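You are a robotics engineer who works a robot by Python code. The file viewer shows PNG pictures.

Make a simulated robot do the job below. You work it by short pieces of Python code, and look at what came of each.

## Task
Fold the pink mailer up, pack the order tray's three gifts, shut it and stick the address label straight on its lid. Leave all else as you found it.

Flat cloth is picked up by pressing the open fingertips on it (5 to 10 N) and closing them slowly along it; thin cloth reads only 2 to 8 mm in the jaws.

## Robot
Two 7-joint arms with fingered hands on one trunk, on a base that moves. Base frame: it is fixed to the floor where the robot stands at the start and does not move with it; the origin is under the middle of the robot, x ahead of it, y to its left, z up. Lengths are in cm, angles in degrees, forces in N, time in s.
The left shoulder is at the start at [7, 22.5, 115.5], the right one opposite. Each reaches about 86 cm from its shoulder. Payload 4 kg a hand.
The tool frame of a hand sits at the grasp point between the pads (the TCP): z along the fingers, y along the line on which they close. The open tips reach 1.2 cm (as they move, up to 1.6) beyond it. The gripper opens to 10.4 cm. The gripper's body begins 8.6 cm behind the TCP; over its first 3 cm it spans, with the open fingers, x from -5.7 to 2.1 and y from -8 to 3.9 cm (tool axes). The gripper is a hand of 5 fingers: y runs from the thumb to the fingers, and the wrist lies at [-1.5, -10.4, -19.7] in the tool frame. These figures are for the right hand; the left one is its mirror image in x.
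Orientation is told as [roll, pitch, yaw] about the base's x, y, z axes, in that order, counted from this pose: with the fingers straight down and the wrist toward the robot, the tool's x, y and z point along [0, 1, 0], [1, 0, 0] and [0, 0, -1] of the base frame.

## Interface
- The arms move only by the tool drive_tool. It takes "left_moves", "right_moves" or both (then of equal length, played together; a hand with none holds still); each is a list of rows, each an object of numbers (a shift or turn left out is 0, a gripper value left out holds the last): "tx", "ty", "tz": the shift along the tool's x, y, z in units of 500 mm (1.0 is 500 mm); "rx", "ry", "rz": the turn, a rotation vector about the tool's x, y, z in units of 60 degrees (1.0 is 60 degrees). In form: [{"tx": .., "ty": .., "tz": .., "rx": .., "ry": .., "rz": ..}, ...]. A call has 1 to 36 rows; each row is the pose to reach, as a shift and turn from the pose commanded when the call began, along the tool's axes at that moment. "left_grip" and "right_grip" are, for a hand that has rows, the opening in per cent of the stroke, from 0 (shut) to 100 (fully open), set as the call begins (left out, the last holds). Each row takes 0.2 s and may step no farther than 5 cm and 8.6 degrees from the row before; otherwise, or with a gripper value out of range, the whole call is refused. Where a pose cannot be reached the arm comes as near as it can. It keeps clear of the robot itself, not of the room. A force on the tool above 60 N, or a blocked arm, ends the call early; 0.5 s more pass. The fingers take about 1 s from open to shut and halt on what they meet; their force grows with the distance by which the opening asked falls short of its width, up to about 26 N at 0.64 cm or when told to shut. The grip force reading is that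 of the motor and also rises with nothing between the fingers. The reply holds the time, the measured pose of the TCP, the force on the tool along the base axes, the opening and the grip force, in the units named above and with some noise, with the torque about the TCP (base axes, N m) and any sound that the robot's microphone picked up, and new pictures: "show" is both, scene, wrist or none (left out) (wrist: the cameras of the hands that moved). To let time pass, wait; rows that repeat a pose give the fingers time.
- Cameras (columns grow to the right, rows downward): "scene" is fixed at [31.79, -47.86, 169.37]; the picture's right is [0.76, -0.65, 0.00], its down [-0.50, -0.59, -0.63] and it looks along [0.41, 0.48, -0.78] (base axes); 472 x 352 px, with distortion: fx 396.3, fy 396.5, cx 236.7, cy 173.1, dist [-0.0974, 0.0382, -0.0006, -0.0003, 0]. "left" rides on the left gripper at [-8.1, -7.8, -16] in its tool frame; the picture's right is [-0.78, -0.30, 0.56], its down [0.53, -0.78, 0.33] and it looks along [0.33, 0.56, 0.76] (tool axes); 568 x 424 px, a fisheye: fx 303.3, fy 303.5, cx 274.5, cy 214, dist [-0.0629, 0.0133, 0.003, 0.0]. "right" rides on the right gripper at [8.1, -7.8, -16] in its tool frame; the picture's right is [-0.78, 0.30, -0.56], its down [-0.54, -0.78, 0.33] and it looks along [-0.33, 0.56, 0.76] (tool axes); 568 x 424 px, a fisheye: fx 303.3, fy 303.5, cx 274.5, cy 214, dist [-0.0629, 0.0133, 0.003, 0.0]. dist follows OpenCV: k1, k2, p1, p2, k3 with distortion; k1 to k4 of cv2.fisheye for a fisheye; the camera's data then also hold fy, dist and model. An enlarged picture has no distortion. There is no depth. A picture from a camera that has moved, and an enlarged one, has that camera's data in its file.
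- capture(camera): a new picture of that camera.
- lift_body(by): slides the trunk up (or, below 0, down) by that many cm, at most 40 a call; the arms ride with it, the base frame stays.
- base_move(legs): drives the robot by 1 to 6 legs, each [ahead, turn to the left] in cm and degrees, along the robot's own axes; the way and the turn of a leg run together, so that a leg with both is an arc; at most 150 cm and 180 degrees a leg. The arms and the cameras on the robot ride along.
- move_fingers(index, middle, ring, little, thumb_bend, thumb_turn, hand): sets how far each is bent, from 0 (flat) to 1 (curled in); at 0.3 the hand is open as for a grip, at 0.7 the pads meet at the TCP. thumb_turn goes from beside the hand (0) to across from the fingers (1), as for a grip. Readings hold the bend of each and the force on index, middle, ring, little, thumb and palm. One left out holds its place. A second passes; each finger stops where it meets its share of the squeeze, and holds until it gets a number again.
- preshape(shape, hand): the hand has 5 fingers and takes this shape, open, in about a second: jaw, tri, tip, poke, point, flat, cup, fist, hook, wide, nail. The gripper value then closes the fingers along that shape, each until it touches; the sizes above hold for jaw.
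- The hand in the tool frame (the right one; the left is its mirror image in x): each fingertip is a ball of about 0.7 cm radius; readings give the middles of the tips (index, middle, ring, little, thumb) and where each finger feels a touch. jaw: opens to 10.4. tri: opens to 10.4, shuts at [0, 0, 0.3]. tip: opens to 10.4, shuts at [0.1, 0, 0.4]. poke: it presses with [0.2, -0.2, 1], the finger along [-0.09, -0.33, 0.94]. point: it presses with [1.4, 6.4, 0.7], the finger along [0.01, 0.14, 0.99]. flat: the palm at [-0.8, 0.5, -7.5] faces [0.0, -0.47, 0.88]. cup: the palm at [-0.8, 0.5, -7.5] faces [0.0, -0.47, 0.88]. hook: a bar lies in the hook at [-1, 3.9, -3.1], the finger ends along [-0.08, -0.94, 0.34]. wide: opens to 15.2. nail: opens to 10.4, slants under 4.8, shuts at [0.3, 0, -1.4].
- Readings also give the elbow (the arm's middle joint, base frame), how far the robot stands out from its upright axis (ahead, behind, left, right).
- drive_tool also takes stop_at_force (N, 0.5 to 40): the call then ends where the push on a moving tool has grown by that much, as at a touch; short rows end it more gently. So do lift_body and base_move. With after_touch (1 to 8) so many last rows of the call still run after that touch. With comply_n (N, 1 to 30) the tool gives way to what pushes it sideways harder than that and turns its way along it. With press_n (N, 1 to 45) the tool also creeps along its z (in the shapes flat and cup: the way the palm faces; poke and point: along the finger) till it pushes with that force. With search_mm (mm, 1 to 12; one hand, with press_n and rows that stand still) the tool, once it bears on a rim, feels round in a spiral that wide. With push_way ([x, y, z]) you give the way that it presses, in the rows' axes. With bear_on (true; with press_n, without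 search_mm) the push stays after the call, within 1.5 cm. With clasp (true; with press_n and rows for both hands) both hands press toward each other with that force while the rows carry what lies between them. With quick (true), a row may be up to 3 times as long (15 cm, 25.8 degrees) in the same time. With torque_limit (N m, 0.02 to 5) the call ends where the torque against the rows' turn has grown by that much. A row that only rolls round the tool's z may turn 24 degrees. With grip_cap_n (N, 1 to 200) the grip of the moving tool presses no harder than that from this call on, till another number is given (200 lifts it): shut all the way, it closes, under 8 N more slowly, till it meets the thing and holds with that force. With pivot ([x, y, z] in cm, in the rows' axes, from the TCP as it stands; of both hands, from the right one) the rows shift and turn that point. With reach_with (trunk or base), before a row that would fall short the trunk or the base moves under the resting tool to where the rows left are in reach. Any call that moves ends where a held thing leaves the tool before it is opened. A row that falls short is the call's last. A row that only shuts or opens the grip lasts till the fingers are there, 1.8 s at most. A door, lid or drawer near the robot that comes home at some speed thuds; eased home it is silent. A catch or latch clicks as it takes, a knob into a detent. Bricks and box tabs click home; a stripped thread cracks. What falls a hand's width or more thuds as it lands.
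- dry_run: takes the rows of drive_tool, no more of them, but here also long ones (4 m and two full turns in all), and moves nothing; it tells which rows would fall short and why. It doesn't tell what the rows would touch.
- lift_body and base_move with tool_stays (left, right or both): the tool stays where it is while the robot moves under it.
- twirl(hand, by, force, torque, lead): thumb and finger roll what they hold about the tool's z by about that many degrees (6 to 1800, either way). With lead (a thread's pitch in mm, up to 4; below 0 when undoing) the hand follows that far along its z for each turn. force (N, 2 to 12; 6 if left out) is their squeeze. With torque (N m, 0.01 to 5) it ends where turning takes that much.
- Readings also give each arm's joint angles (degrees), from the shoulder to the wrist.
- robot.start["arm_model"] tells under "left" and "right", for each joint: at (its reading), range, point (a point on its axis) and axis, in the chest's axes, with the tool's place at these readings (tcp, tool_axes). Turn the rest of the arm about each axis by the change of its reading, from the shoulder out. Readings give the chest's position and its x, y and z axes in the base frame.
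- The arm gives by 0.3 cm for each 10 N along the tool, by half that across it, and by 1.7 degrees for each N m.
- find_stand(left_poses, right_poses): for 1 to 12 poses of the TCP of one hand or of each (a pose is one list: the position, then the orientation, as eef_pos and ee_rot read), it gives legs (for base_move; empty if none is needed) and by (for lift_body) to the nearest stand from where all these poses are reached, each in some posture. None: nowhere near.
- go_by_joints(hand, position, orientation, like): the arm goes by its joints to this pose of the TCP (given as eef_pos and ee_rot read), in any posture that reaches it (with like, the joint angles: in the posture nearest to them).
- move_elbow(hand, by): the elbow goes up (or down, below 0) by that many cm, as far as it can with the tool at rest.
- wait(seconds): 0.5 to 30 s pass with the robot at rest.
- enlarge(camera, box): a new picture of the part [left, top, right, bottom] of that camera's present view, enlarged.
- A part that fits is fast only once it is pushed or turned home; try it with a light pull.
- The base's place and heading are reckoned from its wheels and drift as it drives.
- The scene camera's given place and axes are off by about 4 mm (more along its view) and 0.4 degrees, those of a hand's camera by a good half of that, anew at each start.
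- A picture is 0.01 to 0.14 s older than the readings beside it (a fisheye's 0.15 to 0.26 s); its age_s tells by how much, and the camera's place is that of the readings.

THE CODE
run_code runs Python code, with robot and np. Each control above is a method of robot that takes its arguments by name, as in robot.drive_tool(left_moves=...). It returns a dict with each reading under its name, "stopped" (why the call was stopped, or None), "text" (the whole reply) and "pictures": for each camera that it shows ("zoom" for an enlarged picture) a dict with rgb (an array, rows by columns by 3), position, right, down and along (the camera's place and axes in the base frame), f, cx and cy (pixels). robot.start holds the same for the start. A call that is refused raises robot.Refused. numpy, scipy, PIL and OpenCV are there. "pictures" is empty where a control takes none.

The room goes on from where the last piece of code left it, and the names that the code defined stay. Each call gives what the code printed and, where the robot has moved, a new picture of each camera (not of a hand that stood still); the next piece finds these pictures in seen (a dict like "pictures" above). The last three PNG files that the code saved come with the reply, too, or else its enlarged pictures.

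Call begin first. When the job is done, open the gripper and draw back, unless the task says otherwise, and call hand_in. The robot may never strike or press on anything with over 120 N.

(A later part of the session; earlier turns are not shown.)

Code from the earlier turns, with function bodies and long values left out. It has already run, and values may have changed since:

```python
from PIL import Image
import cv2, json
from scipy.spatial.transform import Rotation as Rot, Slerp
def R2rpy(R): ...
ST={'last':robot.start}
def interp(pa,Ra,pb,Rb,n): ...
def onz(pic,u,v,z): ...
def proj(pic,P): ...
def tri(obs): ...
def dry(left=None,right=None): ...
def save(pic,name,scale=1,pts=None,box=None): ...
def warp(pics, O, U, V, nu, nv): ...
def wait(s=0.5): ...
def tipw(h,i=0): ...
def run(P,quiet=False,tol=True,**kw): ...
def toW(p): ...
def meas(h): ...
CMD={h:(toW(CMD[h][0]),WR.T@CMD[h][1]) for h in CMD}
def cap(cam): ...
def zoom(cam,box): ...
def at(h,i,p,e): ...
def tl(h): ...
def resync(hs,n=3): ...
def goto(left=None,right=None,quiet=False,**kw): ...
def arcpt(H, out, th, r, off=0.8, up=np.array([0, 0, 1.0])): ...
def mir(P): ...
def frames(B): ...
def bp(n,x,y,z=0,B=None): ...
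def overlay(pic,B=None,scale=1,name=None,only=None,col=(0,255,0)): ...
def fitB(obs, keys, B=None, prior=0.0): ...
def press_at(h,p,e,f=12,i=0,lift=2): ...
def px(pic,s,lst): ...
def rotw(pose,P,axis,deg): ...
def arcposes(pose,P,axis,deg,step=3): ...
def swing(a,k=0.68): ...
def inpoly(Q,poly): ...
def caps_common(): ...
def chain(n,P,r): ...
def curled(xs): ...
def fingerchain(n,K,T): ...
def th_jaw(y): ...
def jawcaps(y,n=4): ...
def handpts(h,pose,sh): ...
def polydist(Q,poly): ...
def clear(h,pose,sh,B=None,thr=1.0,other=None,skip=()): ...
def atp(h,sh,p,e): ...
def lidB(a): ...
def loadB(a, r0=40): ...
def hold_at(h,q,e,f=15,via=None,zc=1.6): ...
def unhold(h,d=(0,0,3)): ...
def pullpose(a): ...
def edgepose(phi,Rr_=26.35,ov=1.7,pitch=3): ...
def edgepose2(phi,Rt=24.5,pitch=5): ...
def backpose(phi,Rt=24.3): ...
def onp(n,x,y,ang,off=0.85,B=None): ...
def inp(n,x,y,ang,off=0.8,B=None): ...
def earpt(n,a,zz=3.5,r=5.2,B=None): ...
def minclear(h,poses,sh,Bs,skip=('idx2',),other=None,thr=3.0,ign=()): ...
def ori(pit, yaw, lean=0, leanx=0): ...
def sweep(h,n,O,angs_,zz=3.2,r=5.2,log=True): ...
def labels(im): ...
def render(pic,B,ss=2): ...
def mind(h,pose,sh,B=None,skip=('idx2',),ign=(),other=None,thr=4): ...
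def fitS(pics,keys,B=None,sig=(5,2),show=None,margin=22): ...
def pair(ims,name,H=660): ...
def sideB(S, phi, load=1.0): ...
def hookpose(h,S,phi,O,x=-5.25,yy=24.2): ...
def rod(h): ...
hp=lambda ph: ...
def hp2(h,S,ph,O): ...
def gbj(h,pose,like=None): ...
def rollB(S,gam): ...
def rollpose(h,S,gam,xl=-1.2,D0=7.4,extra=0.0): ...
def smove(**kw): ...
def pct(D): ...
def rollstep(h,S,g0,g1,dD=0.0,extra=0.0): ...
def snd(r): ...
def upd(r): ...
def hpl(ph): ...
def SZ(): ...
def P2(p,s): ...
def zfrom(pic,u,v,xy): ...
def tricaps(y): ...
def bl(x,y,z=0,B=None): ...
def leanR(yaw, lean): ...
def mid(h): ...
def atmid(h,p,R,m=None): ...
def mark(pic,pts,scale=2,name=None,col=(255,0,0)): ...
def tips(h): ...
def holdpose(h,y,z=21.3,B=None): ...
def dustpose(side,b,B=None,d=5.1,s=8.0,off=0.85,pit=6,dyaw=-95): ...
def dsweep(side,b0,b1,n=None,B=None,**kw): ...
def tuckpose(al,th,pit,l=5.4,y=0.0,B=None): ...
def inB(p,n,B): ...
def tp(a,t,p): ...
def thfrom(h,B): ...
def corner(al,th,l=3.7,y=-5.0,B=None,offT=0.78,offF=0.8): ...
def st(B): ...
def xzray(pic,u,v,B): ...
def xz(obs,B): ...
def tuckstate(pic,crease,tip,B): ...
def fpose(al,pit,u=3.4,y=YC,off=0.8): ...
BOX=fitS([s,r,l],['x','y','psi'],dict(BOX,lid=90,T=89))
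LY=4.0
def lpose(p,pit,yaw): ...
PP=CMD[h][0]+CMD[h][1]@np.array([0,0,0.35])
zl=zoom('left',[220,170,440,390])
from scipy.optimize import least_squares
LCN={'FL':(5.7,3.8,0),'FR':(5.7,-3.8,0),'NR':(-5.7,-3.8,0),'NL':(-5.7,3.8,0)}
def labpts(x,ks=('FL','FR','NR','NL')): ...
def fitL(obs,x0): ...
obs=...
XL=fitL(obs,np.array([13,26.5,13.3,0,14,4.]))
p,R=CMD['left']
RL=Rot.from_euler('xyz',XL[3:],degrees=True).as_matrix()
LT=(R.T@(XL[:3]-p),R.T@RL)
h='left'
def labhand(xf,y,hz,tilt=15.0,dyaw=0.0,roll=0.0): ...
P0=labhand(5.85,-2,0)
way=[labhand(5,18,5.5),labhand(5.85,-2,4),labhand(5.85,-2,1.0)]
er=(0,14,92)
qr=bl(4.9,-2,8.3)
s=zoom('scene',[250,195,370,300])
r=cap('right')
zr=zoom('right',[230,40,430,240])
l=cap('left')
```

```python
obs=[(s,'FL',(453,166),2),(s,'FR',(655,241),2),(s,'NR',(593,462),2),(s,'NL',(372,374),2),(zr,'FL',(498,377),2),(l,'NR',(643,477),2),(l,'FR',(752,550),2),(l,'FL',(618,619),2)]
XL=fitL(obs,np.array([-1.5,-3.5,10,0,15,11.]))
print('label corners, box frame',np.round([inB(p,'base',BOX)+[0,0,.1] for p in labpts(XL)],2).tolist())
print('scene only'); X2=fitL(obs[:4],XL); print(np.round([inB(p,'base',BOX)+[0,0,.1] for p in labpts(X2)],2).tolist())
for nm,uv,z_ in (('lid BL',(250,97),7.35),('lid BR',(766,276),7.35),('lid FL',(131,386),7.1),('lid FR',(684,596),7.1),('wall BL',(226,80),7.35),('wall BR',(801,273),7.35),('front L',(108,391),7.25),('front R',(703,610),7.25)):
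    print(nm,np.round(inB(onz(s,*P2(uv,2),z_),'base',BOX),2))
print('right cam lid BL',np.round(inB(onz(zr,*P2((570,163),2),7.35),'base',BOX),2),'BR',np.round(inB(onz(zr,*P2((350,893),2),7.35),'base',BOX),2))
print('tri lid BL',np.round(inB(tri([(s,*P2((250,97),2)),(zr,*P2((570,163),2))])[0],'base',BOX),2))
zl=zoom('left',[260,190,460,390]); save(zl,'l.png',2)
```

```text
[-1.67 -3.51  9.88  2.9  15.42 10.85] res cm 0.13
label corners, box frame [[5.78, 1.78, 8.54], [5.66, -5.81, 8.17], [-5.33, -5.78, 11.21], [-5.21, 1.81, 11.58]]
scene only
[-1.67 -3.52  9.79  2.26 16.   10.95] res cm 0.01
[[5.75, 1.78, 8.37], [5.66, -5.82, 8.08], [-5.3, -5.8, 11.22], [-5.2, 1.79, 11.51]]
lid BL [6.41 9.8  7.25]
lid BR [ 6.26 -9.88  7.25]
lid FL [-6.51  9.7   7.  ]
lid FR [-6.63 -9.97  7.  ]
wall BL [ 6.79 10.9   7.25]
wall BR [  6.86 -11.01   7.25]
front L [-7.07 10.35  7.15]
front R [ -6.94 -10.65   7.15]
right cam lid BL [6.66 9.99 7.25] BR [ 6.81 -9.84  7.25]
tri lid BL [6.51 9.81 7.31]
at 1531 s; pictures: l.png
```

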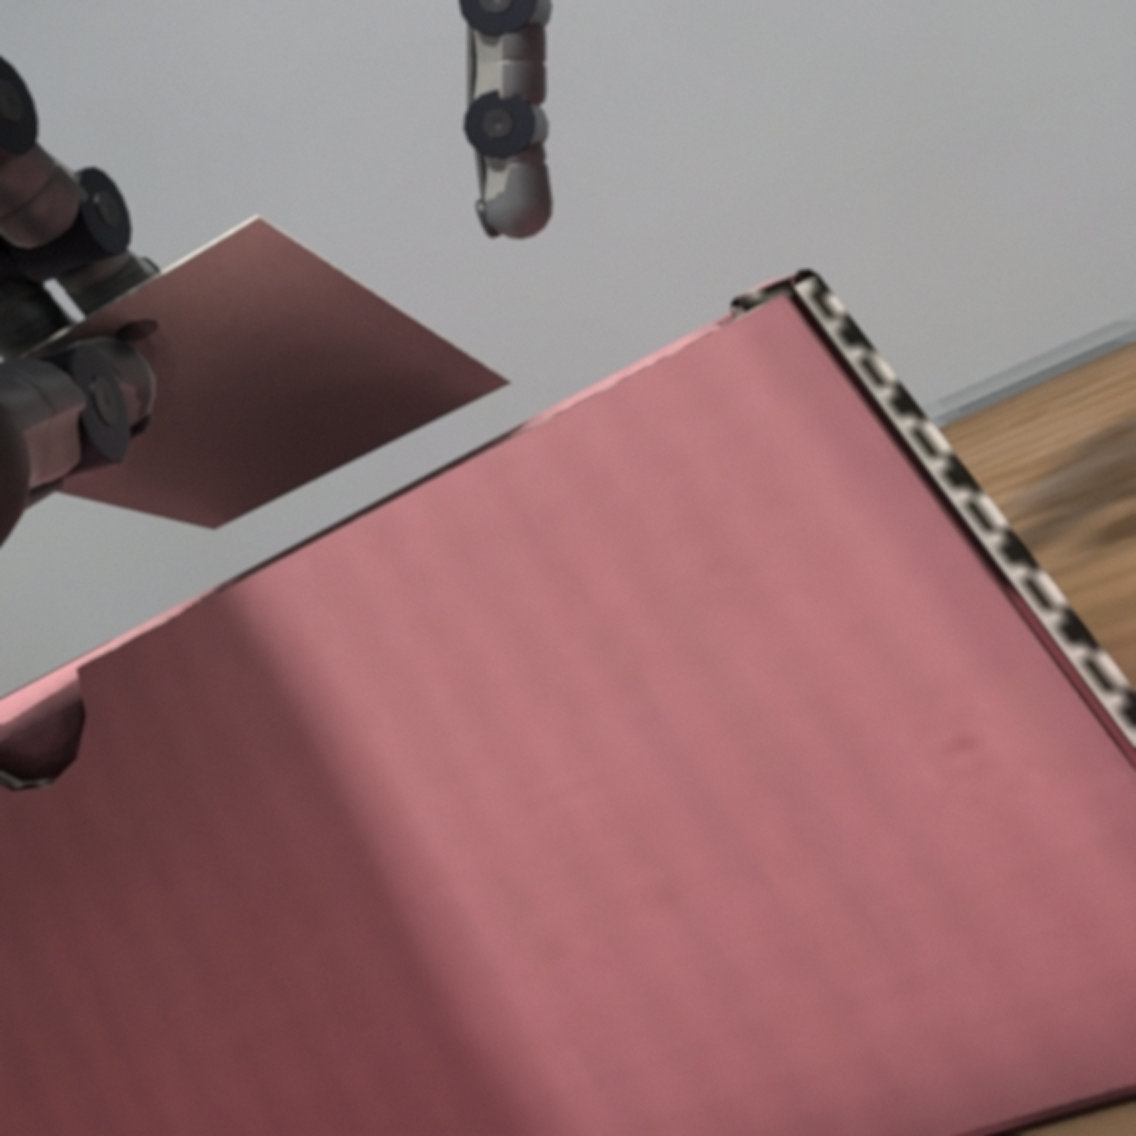

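```python
h='left'
XL=(XL+X2)/2; p,R=CMD[h]; RL=Rot.from_euler('xyz',XL[3:],degrees=True).as_matrix(); LT=(R.T@(XL[:3]-p),R.T@RL)
P1_=labhand(5.75,-2.0,0.35,tilt=15.7,dyaw=0.1); print(P1_[0]-p,R2rpy(P1_[1]))
smove(left=[P1_],ds=0.15,da=0.5,quiet=True); wait(.7); print(tl(h))
s=zoom('scene',[250,195,370,300]); zr=zoom('right',[200,10,400,210]); zl=zoom('left',[260,190,460,390])
save(s,'s.png',2); save(zr,'r.png',2); save(zl,'l.png',2)
```

```text
[ 0.04 -0.   -0.57] [ -6.08 -76.38  17.65]
left: F [ 0.3 -0.5  0. ] ff [2.6, 2.6, 0.0, 0.0, 5.2, 0.0] touch [[-5.72, -5.19, 10.67], [-6.02, -3.54, 10.67], None, None, [-5.92, -4.23, 10.71]]
at 1533 s; pictures: scene, left, s.png, r.png, l.png
```

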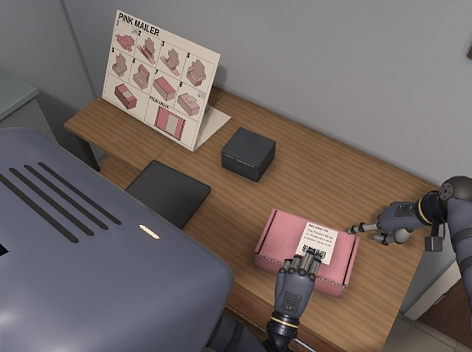

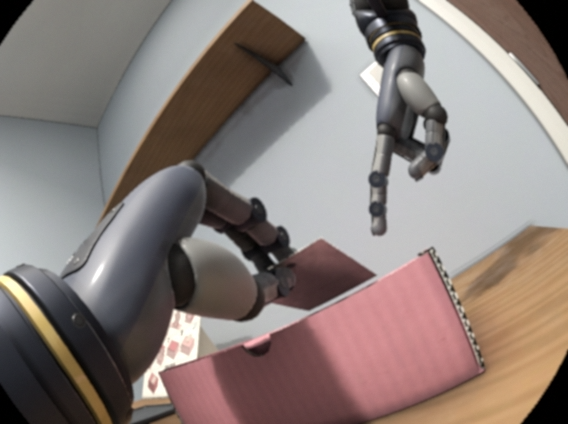

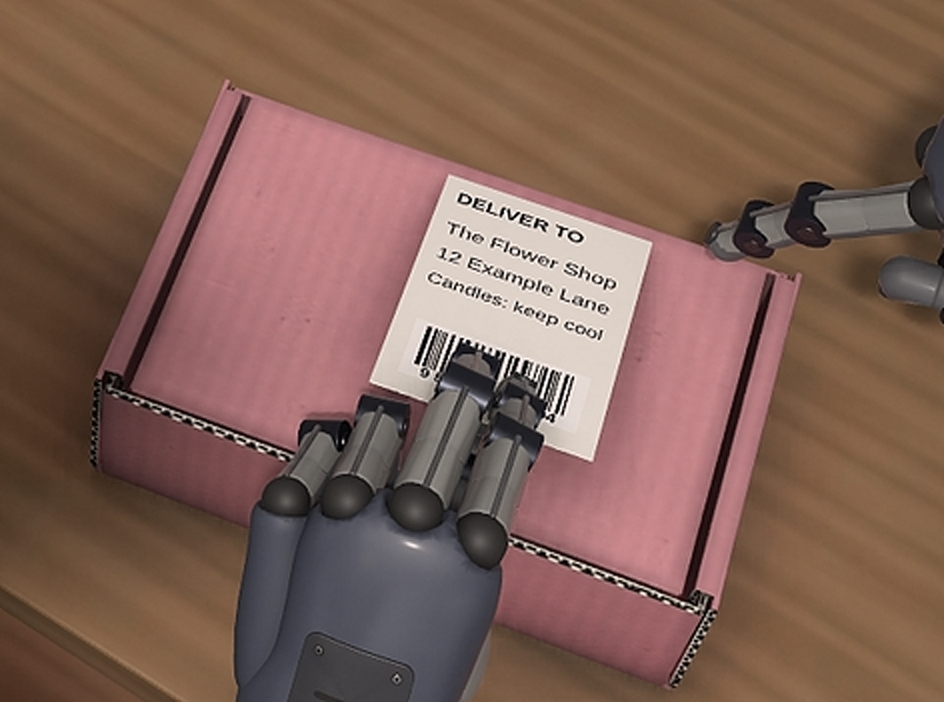

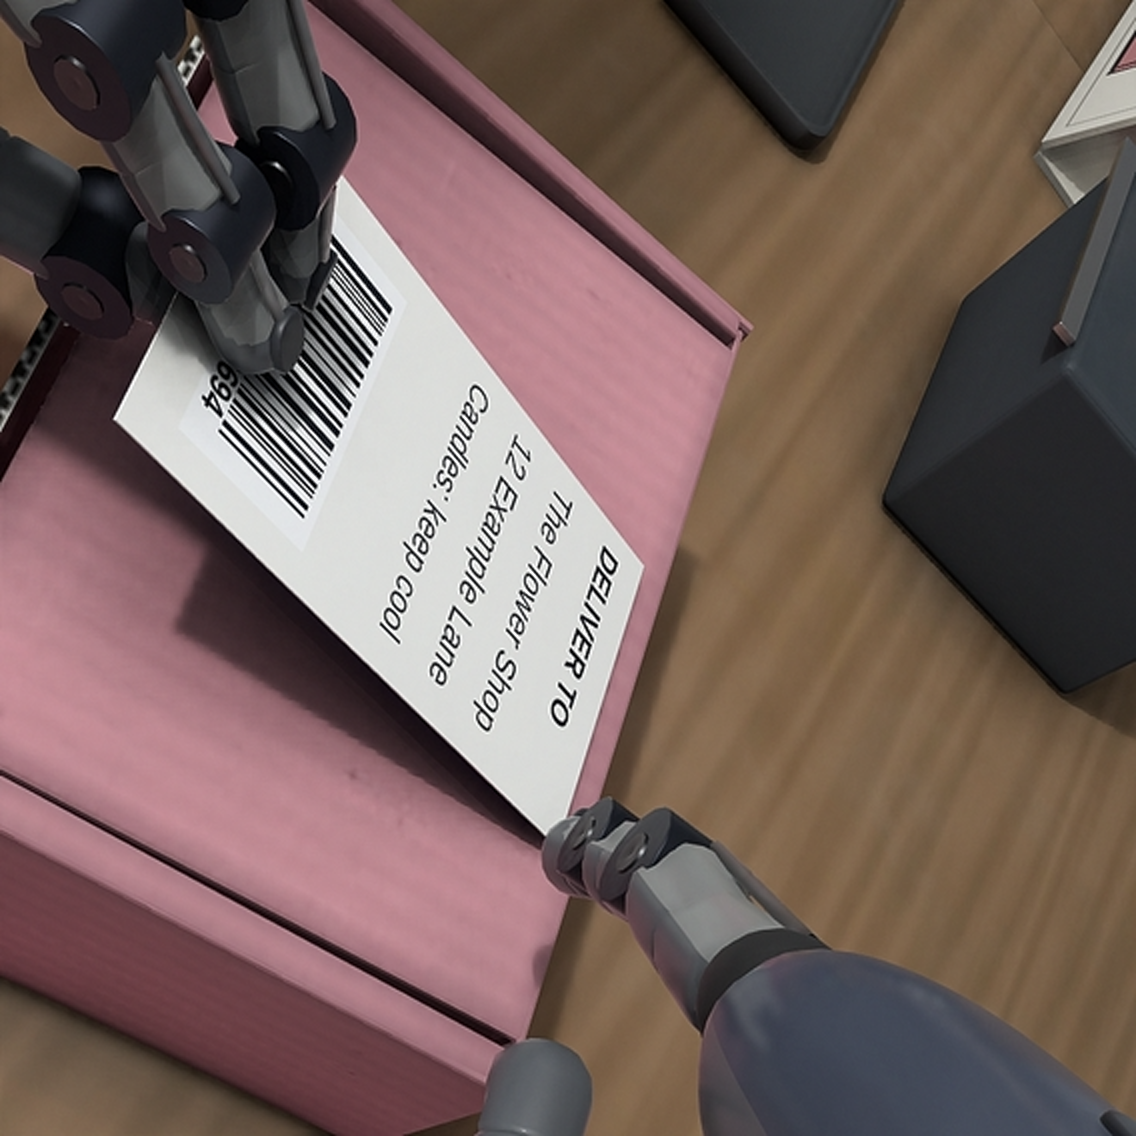

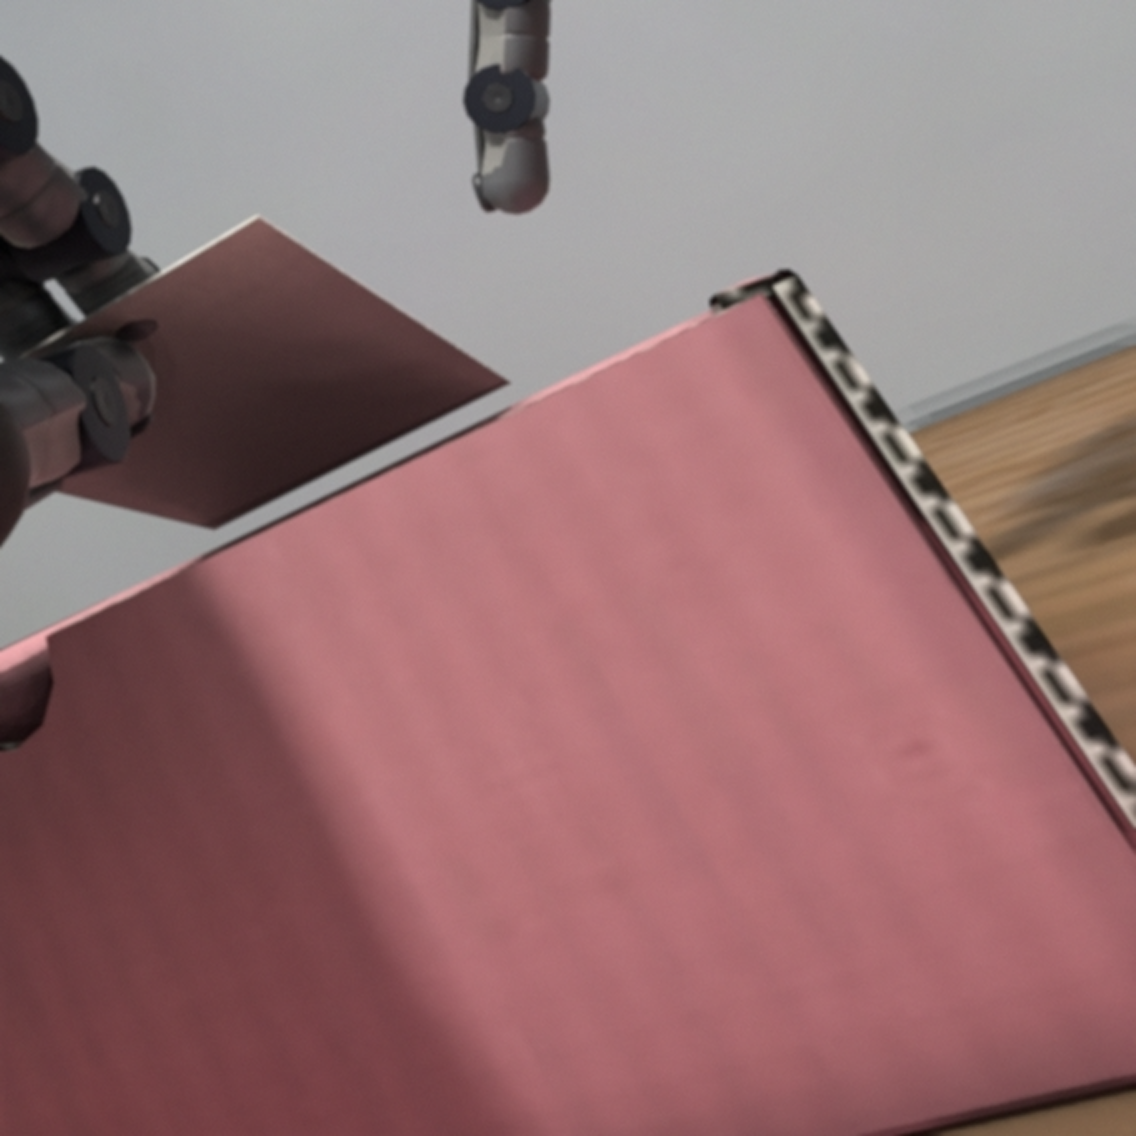

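```python
obs=[(s,'FL',(448,175),2),(s,'FR',(652,243),2),(s,'NR',(592,462),2),(s,'NL',(369,382),2),(zr,'FL',(643,567),2),(zr,'NR',(114,419),2),(zl,'NR',(259,216),2),(zl,'FR',(510,382),2),(zl,'FL',(217,528),2)]
XL=fitL(obs,XL); print(np.round([inB(p,'base',BOX)+[0,0,.1] for p in labpts(XL)],2).tolist())
X2=fitL(obs[:4],XL); print(np.round([inB(p,'base',BOX)+[0,0,.1] for p in labpts(X2)],2).tolist())
h='left'
r=smove(left=[(CMD[h][0]+[0,0,-0.5],CMD[h][1])],ds=0.08,stop_at_force=2.5,quiet=True); wait(.7); print(r['stopped'],tl(h),np.round(inB(tipw(h,4),'base',BOX),2))
s=zoom('scene',[250,195,370,300]); zr=zoom('right',[200,10,400,210]); zl=zoom('left',[260,190,460,390])
save(s,'s.png',2); save(zl,'l.png',2)
```

```text
[-1.54 -3.46  9.29 -0.35 16.3  10.97] res cm 0.15
[[5.83, 1.81, 7.67], [5.84, -5.79, 7.71], [-5.1, -5.78, 10.91], [-5.11, 1.82, 10.87]]
[-1.72 -3.47  9.5  -0.2  16.49 11.22] res cm 0.01
[[5.63, 1.86, 7.87], [5.67, -5.74, 7.89], [-5.26, -5.78, 11.13], [-5.3, 1.82, 11.1]]
None left: F [ 0.2  0.1 -0.1] ff [2.6, 3.0, 0.1, 0.1, 5.6, 0.0] touch [[-5.72, -5.23, 10.21], [-6.11, -3.37, 10.21], None, None, [-5.95, -4.31, 10.15]] [-4.22 -1.95  9.44]
at 1536 s; pictures: scene, left, s.png, l.png
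```

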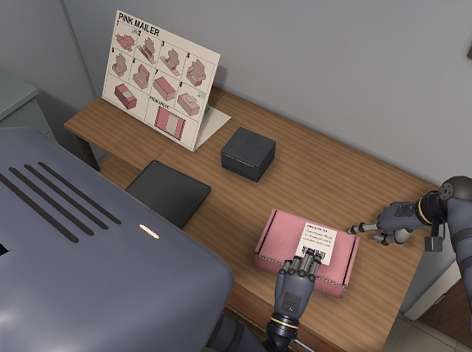

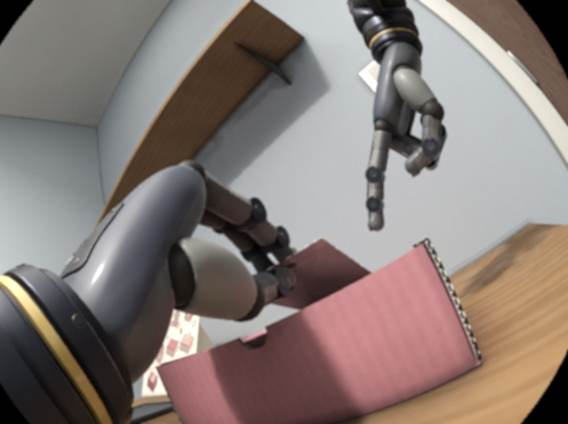

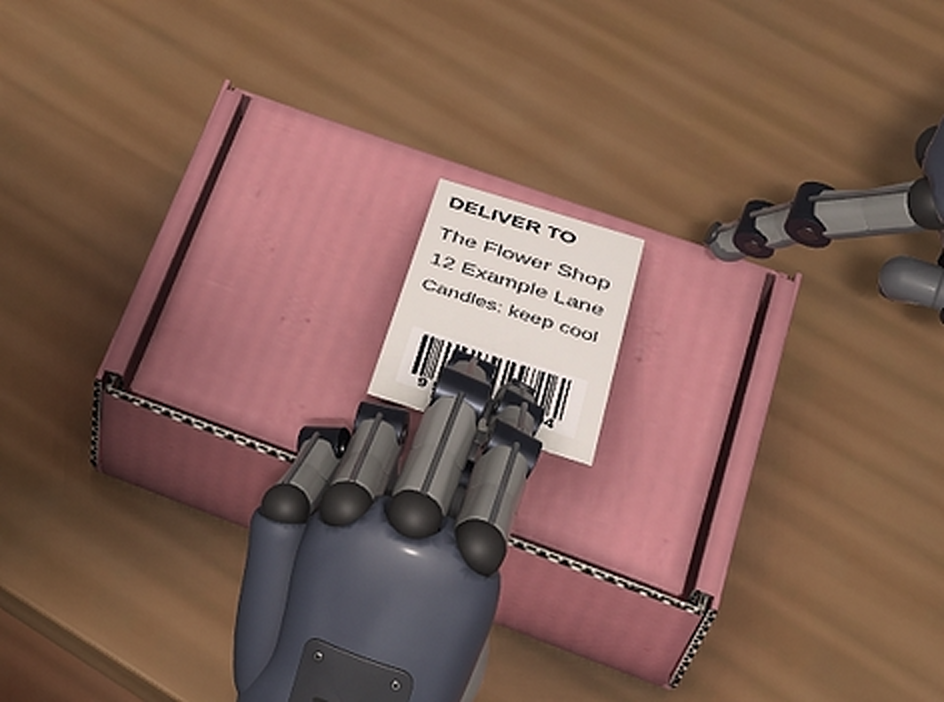

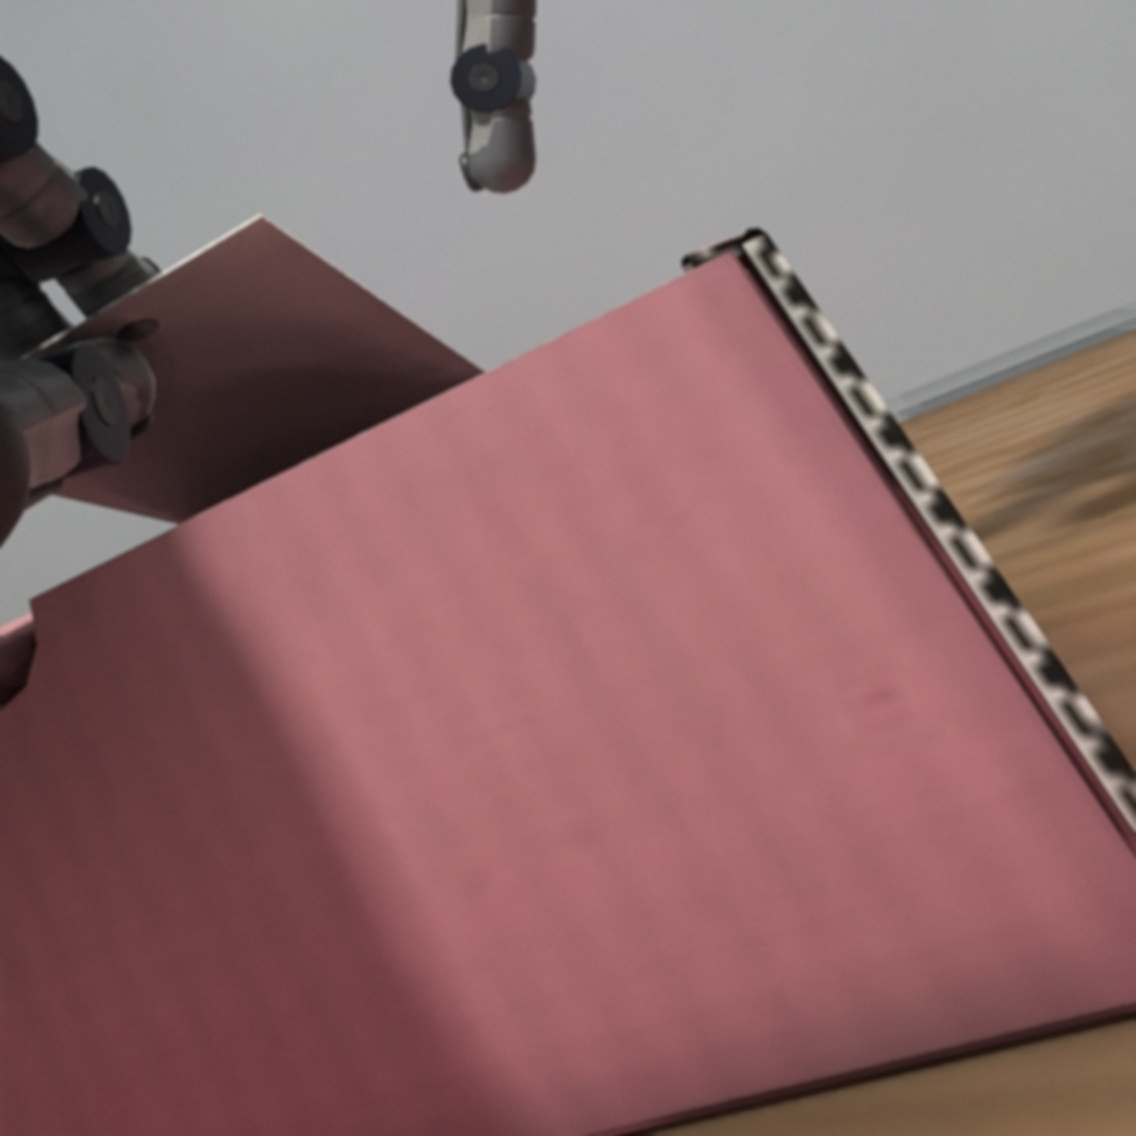

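```python
obs=[(s,'FL',(440,180),2),(s,'FR',(644,239),2),(s,'NR',(591,466),2),(s,'NL',(367,394),2)]
X2=fitL(obs,XL); print(np.round([inB(p,'base',BOX)+[0,0,.1] for p in labpts(X2)],2).tolist())
print([np.round(inB(onz(s,*P2(uv,2),7.38),'base',BOX),2) for uv in ((440,180),(644,239))])
save(zr,'r.png',2); print(meas('left')[0],R2rpy(meas('left')[1]),CMD['left'][0],R2rpy(CMD['left'][1]))
print(np.degrees(Rot.from_matrix(meas('left')[1]@CMD['left'][1].T).as_rotvec()))
```

```text
[-1.54 -3.32  8.77 -1.42 14.97 12.77] res cm 0.02
[[5.76, 2.13, 7.2], [6.04, -5.47, 7.38], [-4.97, -5.8, 10.33], [-5.25, 1.79, 10.15]]
[array([5.62, 2.1 , 7.28]), array([ 6.05, -5.46,  7.28])]
[-6.22 -4.35 10.25] [ -4.8  -76.2   16.37] [-6.1  -4.45 10.28] [ -6.08 -76.38  17.65]
[ 0.24  0.26 -0.04]
at 1536 s; pictures: r.png
```

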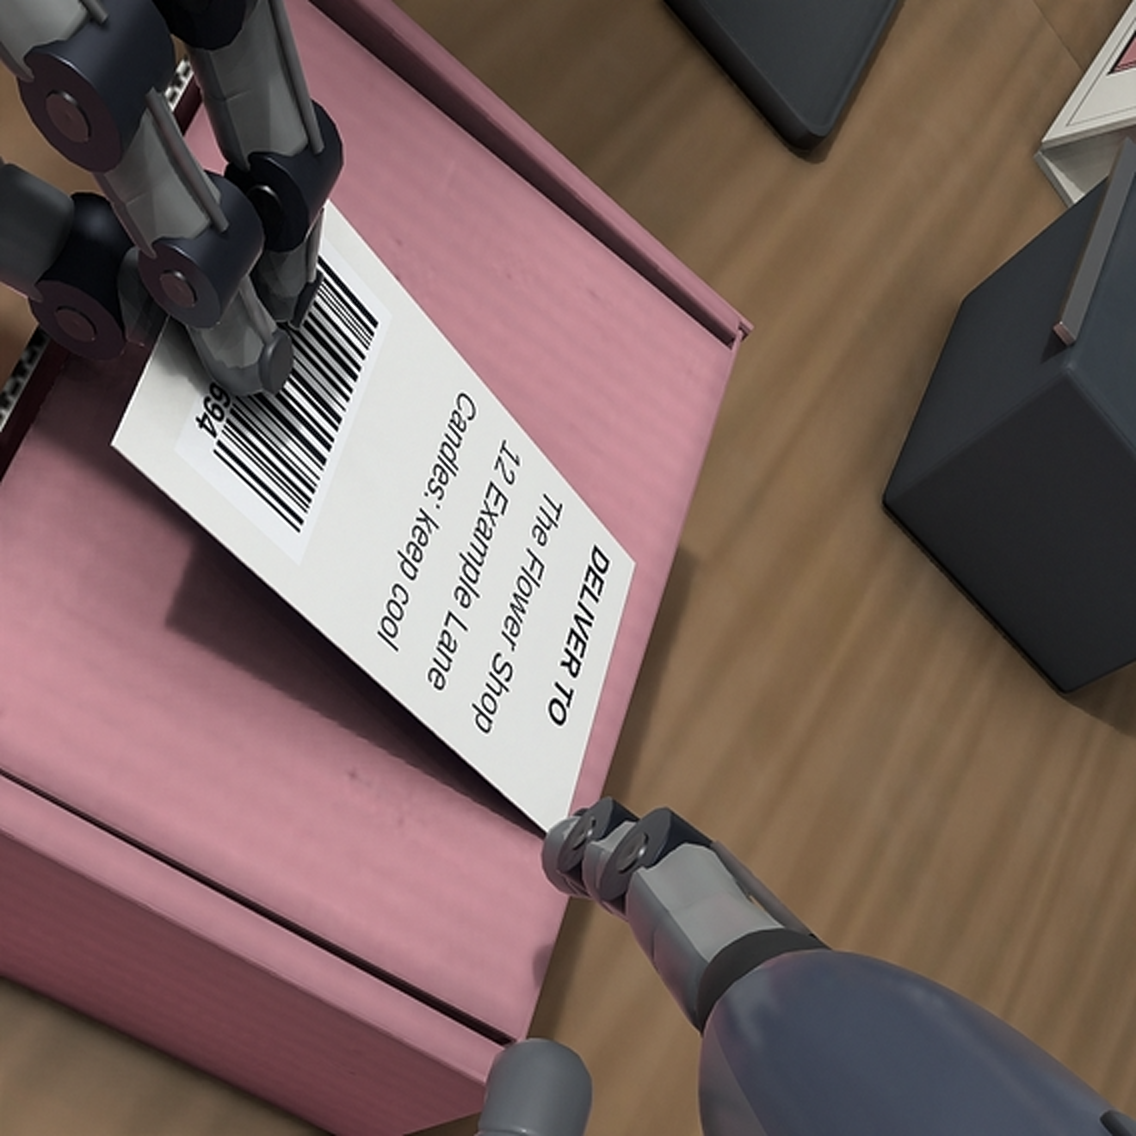

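```python
obs2=obs+[(zr,'FL',(635,564),2),(zr,'NR',(111,443),2),(zl,'NR',(262,215),2)]
X3=fitL(obs2,XL); print(np.round([inB(p,'base',BOX)+[0,0,.1] for p in labpts(X3)],2).tolist())
print('right cam, far edge on lid plane',[np.round(inB(onz(zr,*P2(uv,2),7.38),'base',BOX),2) for uv in ((635,564),(567,815))])
print('right cam, lid back edge',[np.round(inB(onz(zr,*P2(uv,2),7.33),'base',BOX),2) for uv in ((737,350),(606,792),(527,1040))])
def boxortho(pics,name,z=7.36,s_=40):
    o=bl(8,12,z); ex=bl(1,0)-bl(0,0); ey=bl(0,1)-bl(0,0)
    im=warp(pics,list(o),list(-ey/s_),list(-ex/s_),int(24*s_),int(16*s_)); Image.fromarray(im).save(name); return im
a=boxortho([s],'o1.png'); b=boxortho([zr],'o2.png')
```

```text
[-1.56 -3.33  8.89 -1.16 14.96 12.84] res cm 0.1
[[5.74, 2.12, 7.34], [6.02, -5.47, 7.49], [-4.99, -5.82, 10.43], [-5.27, 1.77, 10.28]]
right cam, far edge on lid plane [array([5.82, 2.13, 7.28]), array([ 6.11, -4.66,  7.28])]
right cam, lid back edge [array([6.73, 9.84, 7.23]), array([ 6.87, -3.56,  7.23]), array([ 6.82, -9.78,  7.23])]
at 1536 s; pictures: o1.png, o2.png
```

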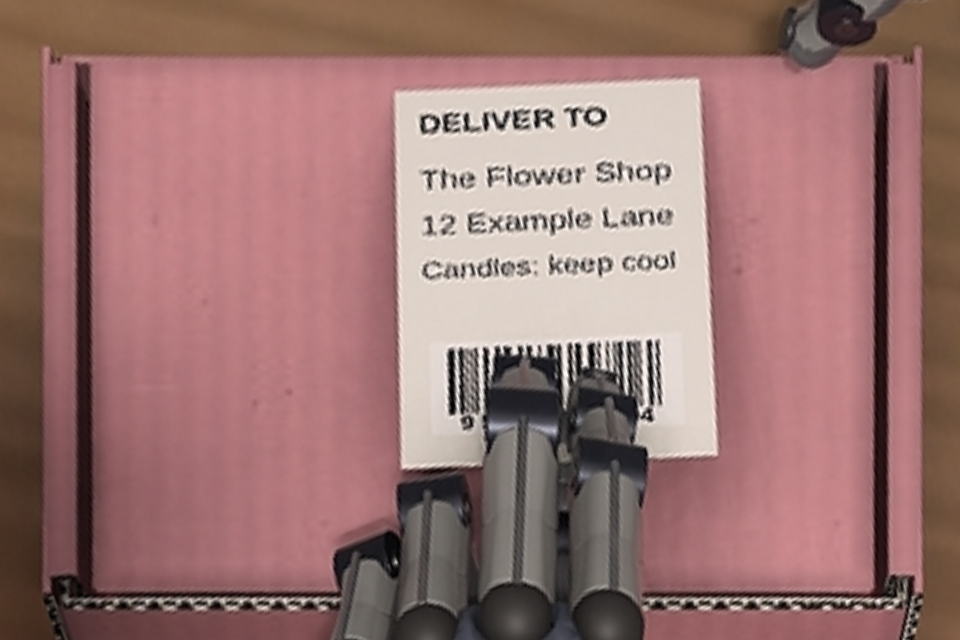

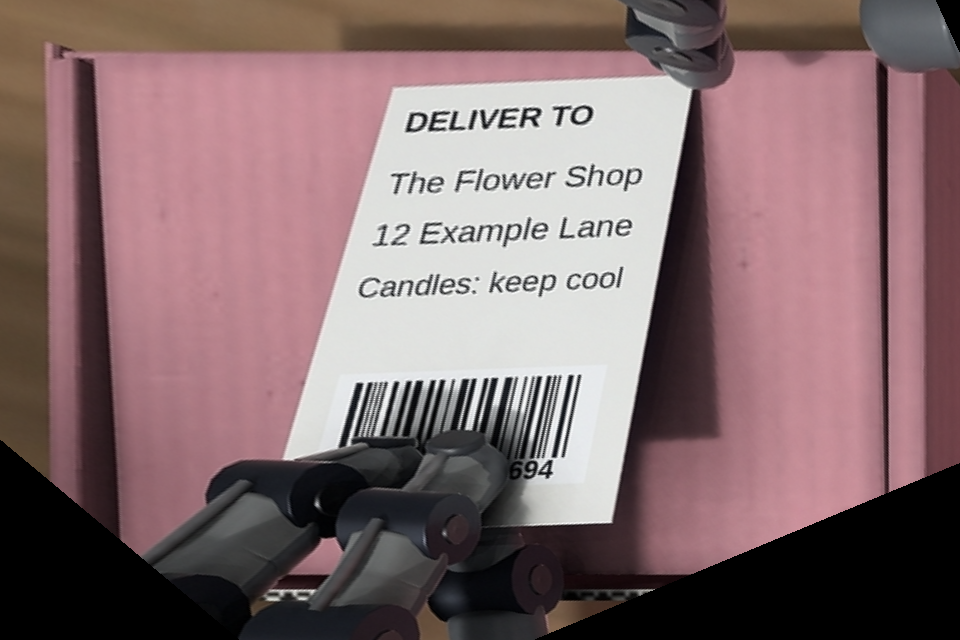

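```python
h='left'
smove(left=[(CMD[h][0]+[0,0,0.5],CMD[h][1])],ds=0.1,quiet=True); wait(.7); print(tl(h))
def findcorners(pic,X,ks):
    # refine by fitting straight edges of the white label
    g=pic['rgb'].astype(np.float32); w=g.min(2)-0.6*(g.max(2)-g.min(2)); w=cv2.GaussianBlur(w,(0,0),0.7)
    from scipy.ndimage import map_coordinates
    P=labpts(X); out=[]
    for i,j,t0,t1 in ks:
        for t in np.linspace(t0,t1,14):
            q=P[i]+(P[j]-P[i])*t; uv=np.array(proj(pic,q)).ravel(); d=np.array(proj(pic,q+(P[j]-P[i])*0.01)).ravel()-uv; d/=np.linalg.norm(d); n=np.array([-d[1],d[0]])
            if n@(np.array(proj(pic,X[:3])).ravel()-uv)>0: n=-n
            ss=np.arange(-9,9.01,0.25); v=map_coordinates(w,[uv[1]+ss*n[1],uv[0]+ss*n[0]],order=1); gr=-np.gradient(v); k=np.argmax(gr)
            if gr[k]>2.5 and 2<k<len(ss)-3:
                ww=np.maximum(gr[k-3:k+4],0); out.append((pic,i,j,uv+n*(ss[k-3:k+4]@ww/ww.sum())))
    return out
def fitE(specs,X,it=2):
    for _ in range(it):
        E_=sum([findcorners(pic,X,ks) for pic,ks in specs],[])
        def f(x):
            P=labpts(x); o=[]
            for pic,i,j,uv in E_:
                a,b=np.array(proj(pic,P[[i,j]])); d=(b-a)/np.linalg.norm(b-a); o.append((d[0]*(uv[1]-a[1])-d[1]*(uv[0]-a[0]))*np.linalg.norm(P[i]-pic['position'])/pic['f'])
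            return np.array(o)
        r_=least_squares(f,X,loss='soft_l1',f_scale=0.03); X=r_.x
    print('n',len(E_),np.round(X,2),'rel yaw',round(X[5]-BOX['psi'],2),'rms',round(float(np.sqrt((r_.fun**2).mean())),3)); print(np.round([inB(p,'base',BOX)+[0,0,.1] for p in labpts(X)],2).tolist()); return X
KS=[(0,1,.05,.95),(1,2,.05,.95),(0,3,.05,.95),(2,3,.02,.2)]; KR=[(0,1,.05,.8),(1,2,.1,.95),(0,3,.05,.85),(2,3,.02,.25)]
def look(X):
    s=zoom('scene',[250,195,370,300]); zr=zoom('right',[200,10,400,210])
    X=fitE([(s,KS),(zr,KR)],X); boxortho([s],'o1.png'); boxortho([zr],'o2.png'); return X
X4=look(X3+[0,0,0.4,0,0.5,0])
```

```text
left: F [-0.3 -0.2  0.3] ff [2.5, 2.9, 0.0, 0.0, 5.5, 0.0] touch [[-5.77, -5.19, 10.67], [-6.21, -3.51, 10.65], None, None, [-5.92, -4.26, 10.61]]
n 112 [-1.55 -3.35  9.28 -0.23 15.92 12.17] rel yaw 1.16 rms 0.035
[[5.78, 2.04, 7.7], [5.94, -5.56, 7.73], [-5.02, -5.78, 10.86], [-5.19, 1.82, 10.83]]
at 1538 s; pictures: scene, left, o1.png, o2.png
```

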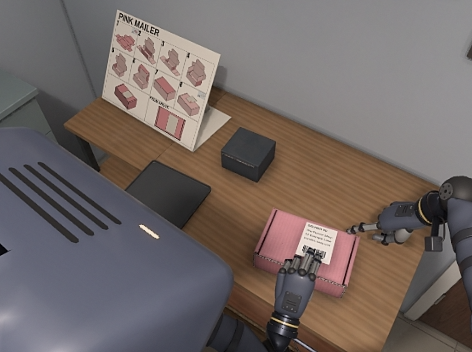

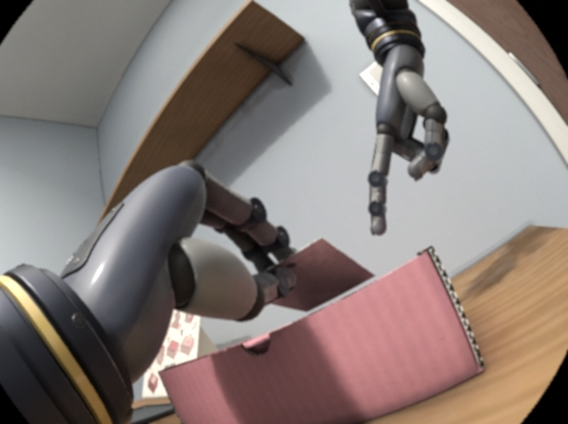

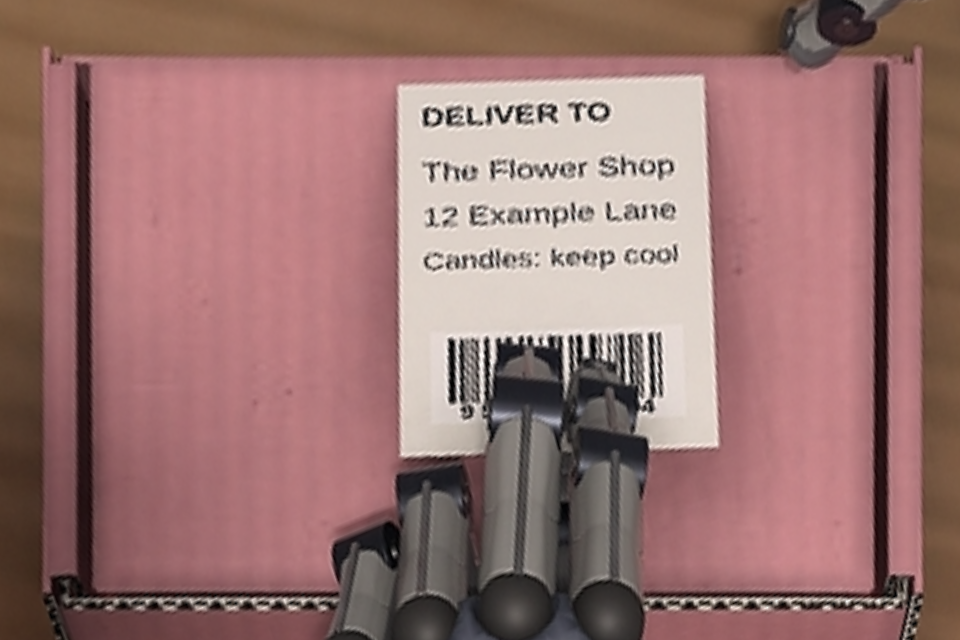

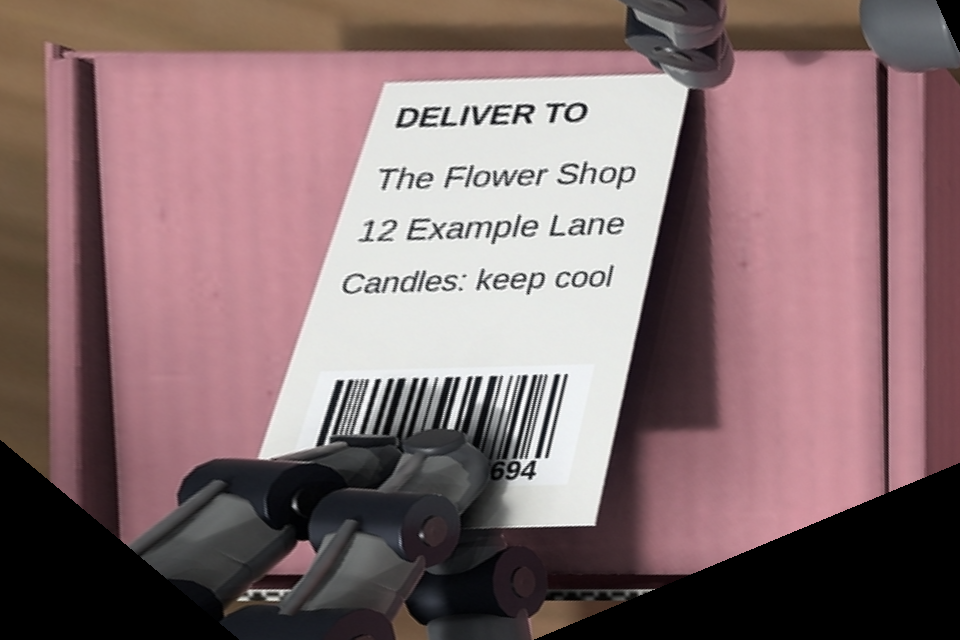

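```python
h='left'
ex=bl(1,0)-bl(0,0); ey=bl(0,1)-bl(0,0)
pp=CMD[h][0]+CMD[h][1]@np.array([0,0,0.35]); ax=Rot.from_euler('xyz',X4[3:],degrees=True).as_matrix()[:,0]
P2_=rotw(rotw(CMD[h],pp,[0,0,1],-1.5),pp,ax,0.5); P2_=(P2_[0]-0.1*ex+[0,0,-0.15],P2_[1])
run({h:interp(*CMD[h],*P2_,4)},quiet=True); wait(.7)
X5=look(X4+[-0.1,-0.1,-0.15,0,0,-1.3])
```

```text
n 112 [-1.55 -3.66  9.17  0.06 16.13  8.55] rel yaw -2.47 rms 0.046
[[5.95, 1.39, 7.59], [5.62, -6.2, 7.58], [-5.32, -5.73, 10.75], [-4.99, 1.86, 10.75]]
at 1540 s; pictures: scene, o1.png, o2.png
```

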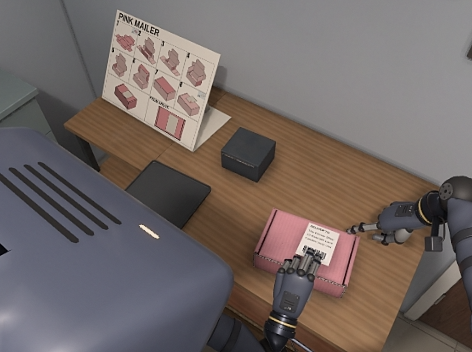

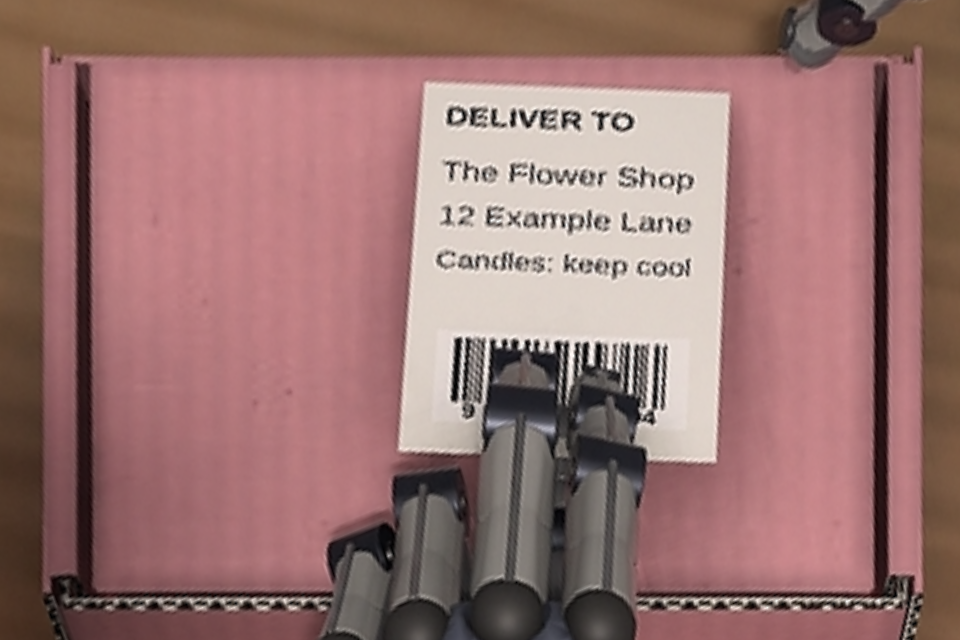

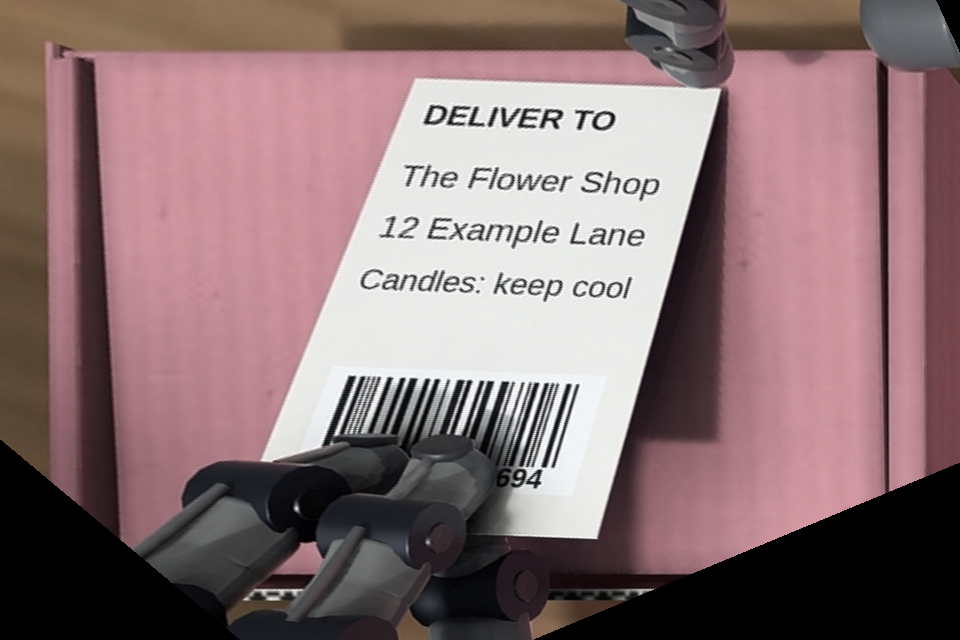

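```python
h='left'
zl2=zoom('left',[260,190,460,390]); save(zl2,'l.png',2)
for i in range(3):
    wait(.5); print(np.round(np.degrees(Rot.from_matrix(meas('left')[1]@CMD['left'][1].T).as_rotvec()),2),np.round(meas(h)[0]-CMD[h][0],2),ST['last']['left_joint angles'],ST['last']['left_fingertips'][:2],ST['last']['left_fingertips'][4])
X6=look(X5)
```

```text
[ 0.01 -0.09  0.18] [-0.09  0.05 -0.01] [25.5, -2.0, -90.2, 66.4, -85.8, -95.9, 109.8] [[-0.95, 0.48, 0.37], [0.9, 0.59, 0.4]] [0.02, -0.65, 0.34]
[ 0.01 -0.09  0.18] [-0.09  0.05 -0.02] [25.5, -2.0, -90.2, 66.4, -85.8, -95.9, 109.8] [[-0.95, 0.48, 0.37], [0.9, 0.59, 0.4]] [0.02, -0.65, 0.34]
[ 0.01 -0.09  0.18] [-0.09  0.05 -0.02] [25.5, -2.0, -90.2, 66.4, -85.8, -95.9, 109.8] [[-0.95, 0.48, 0.37], [0.9, 0.59, 0.4]] [0.02, -0.65, 0.34]
n 112 [-1.57 -3.67  9.14  0.01 16.18  8.37] rel yaw -2.64 rms 0.035
[[5.94, 1.37, 7.55], [5.59, -6.23, 7.55], [-5.35, -5.72, 10.72], [-5.0, 1.87, 10.73]]
at 1541 s; pictures: scene, l.png, o1.png, o2.png
```

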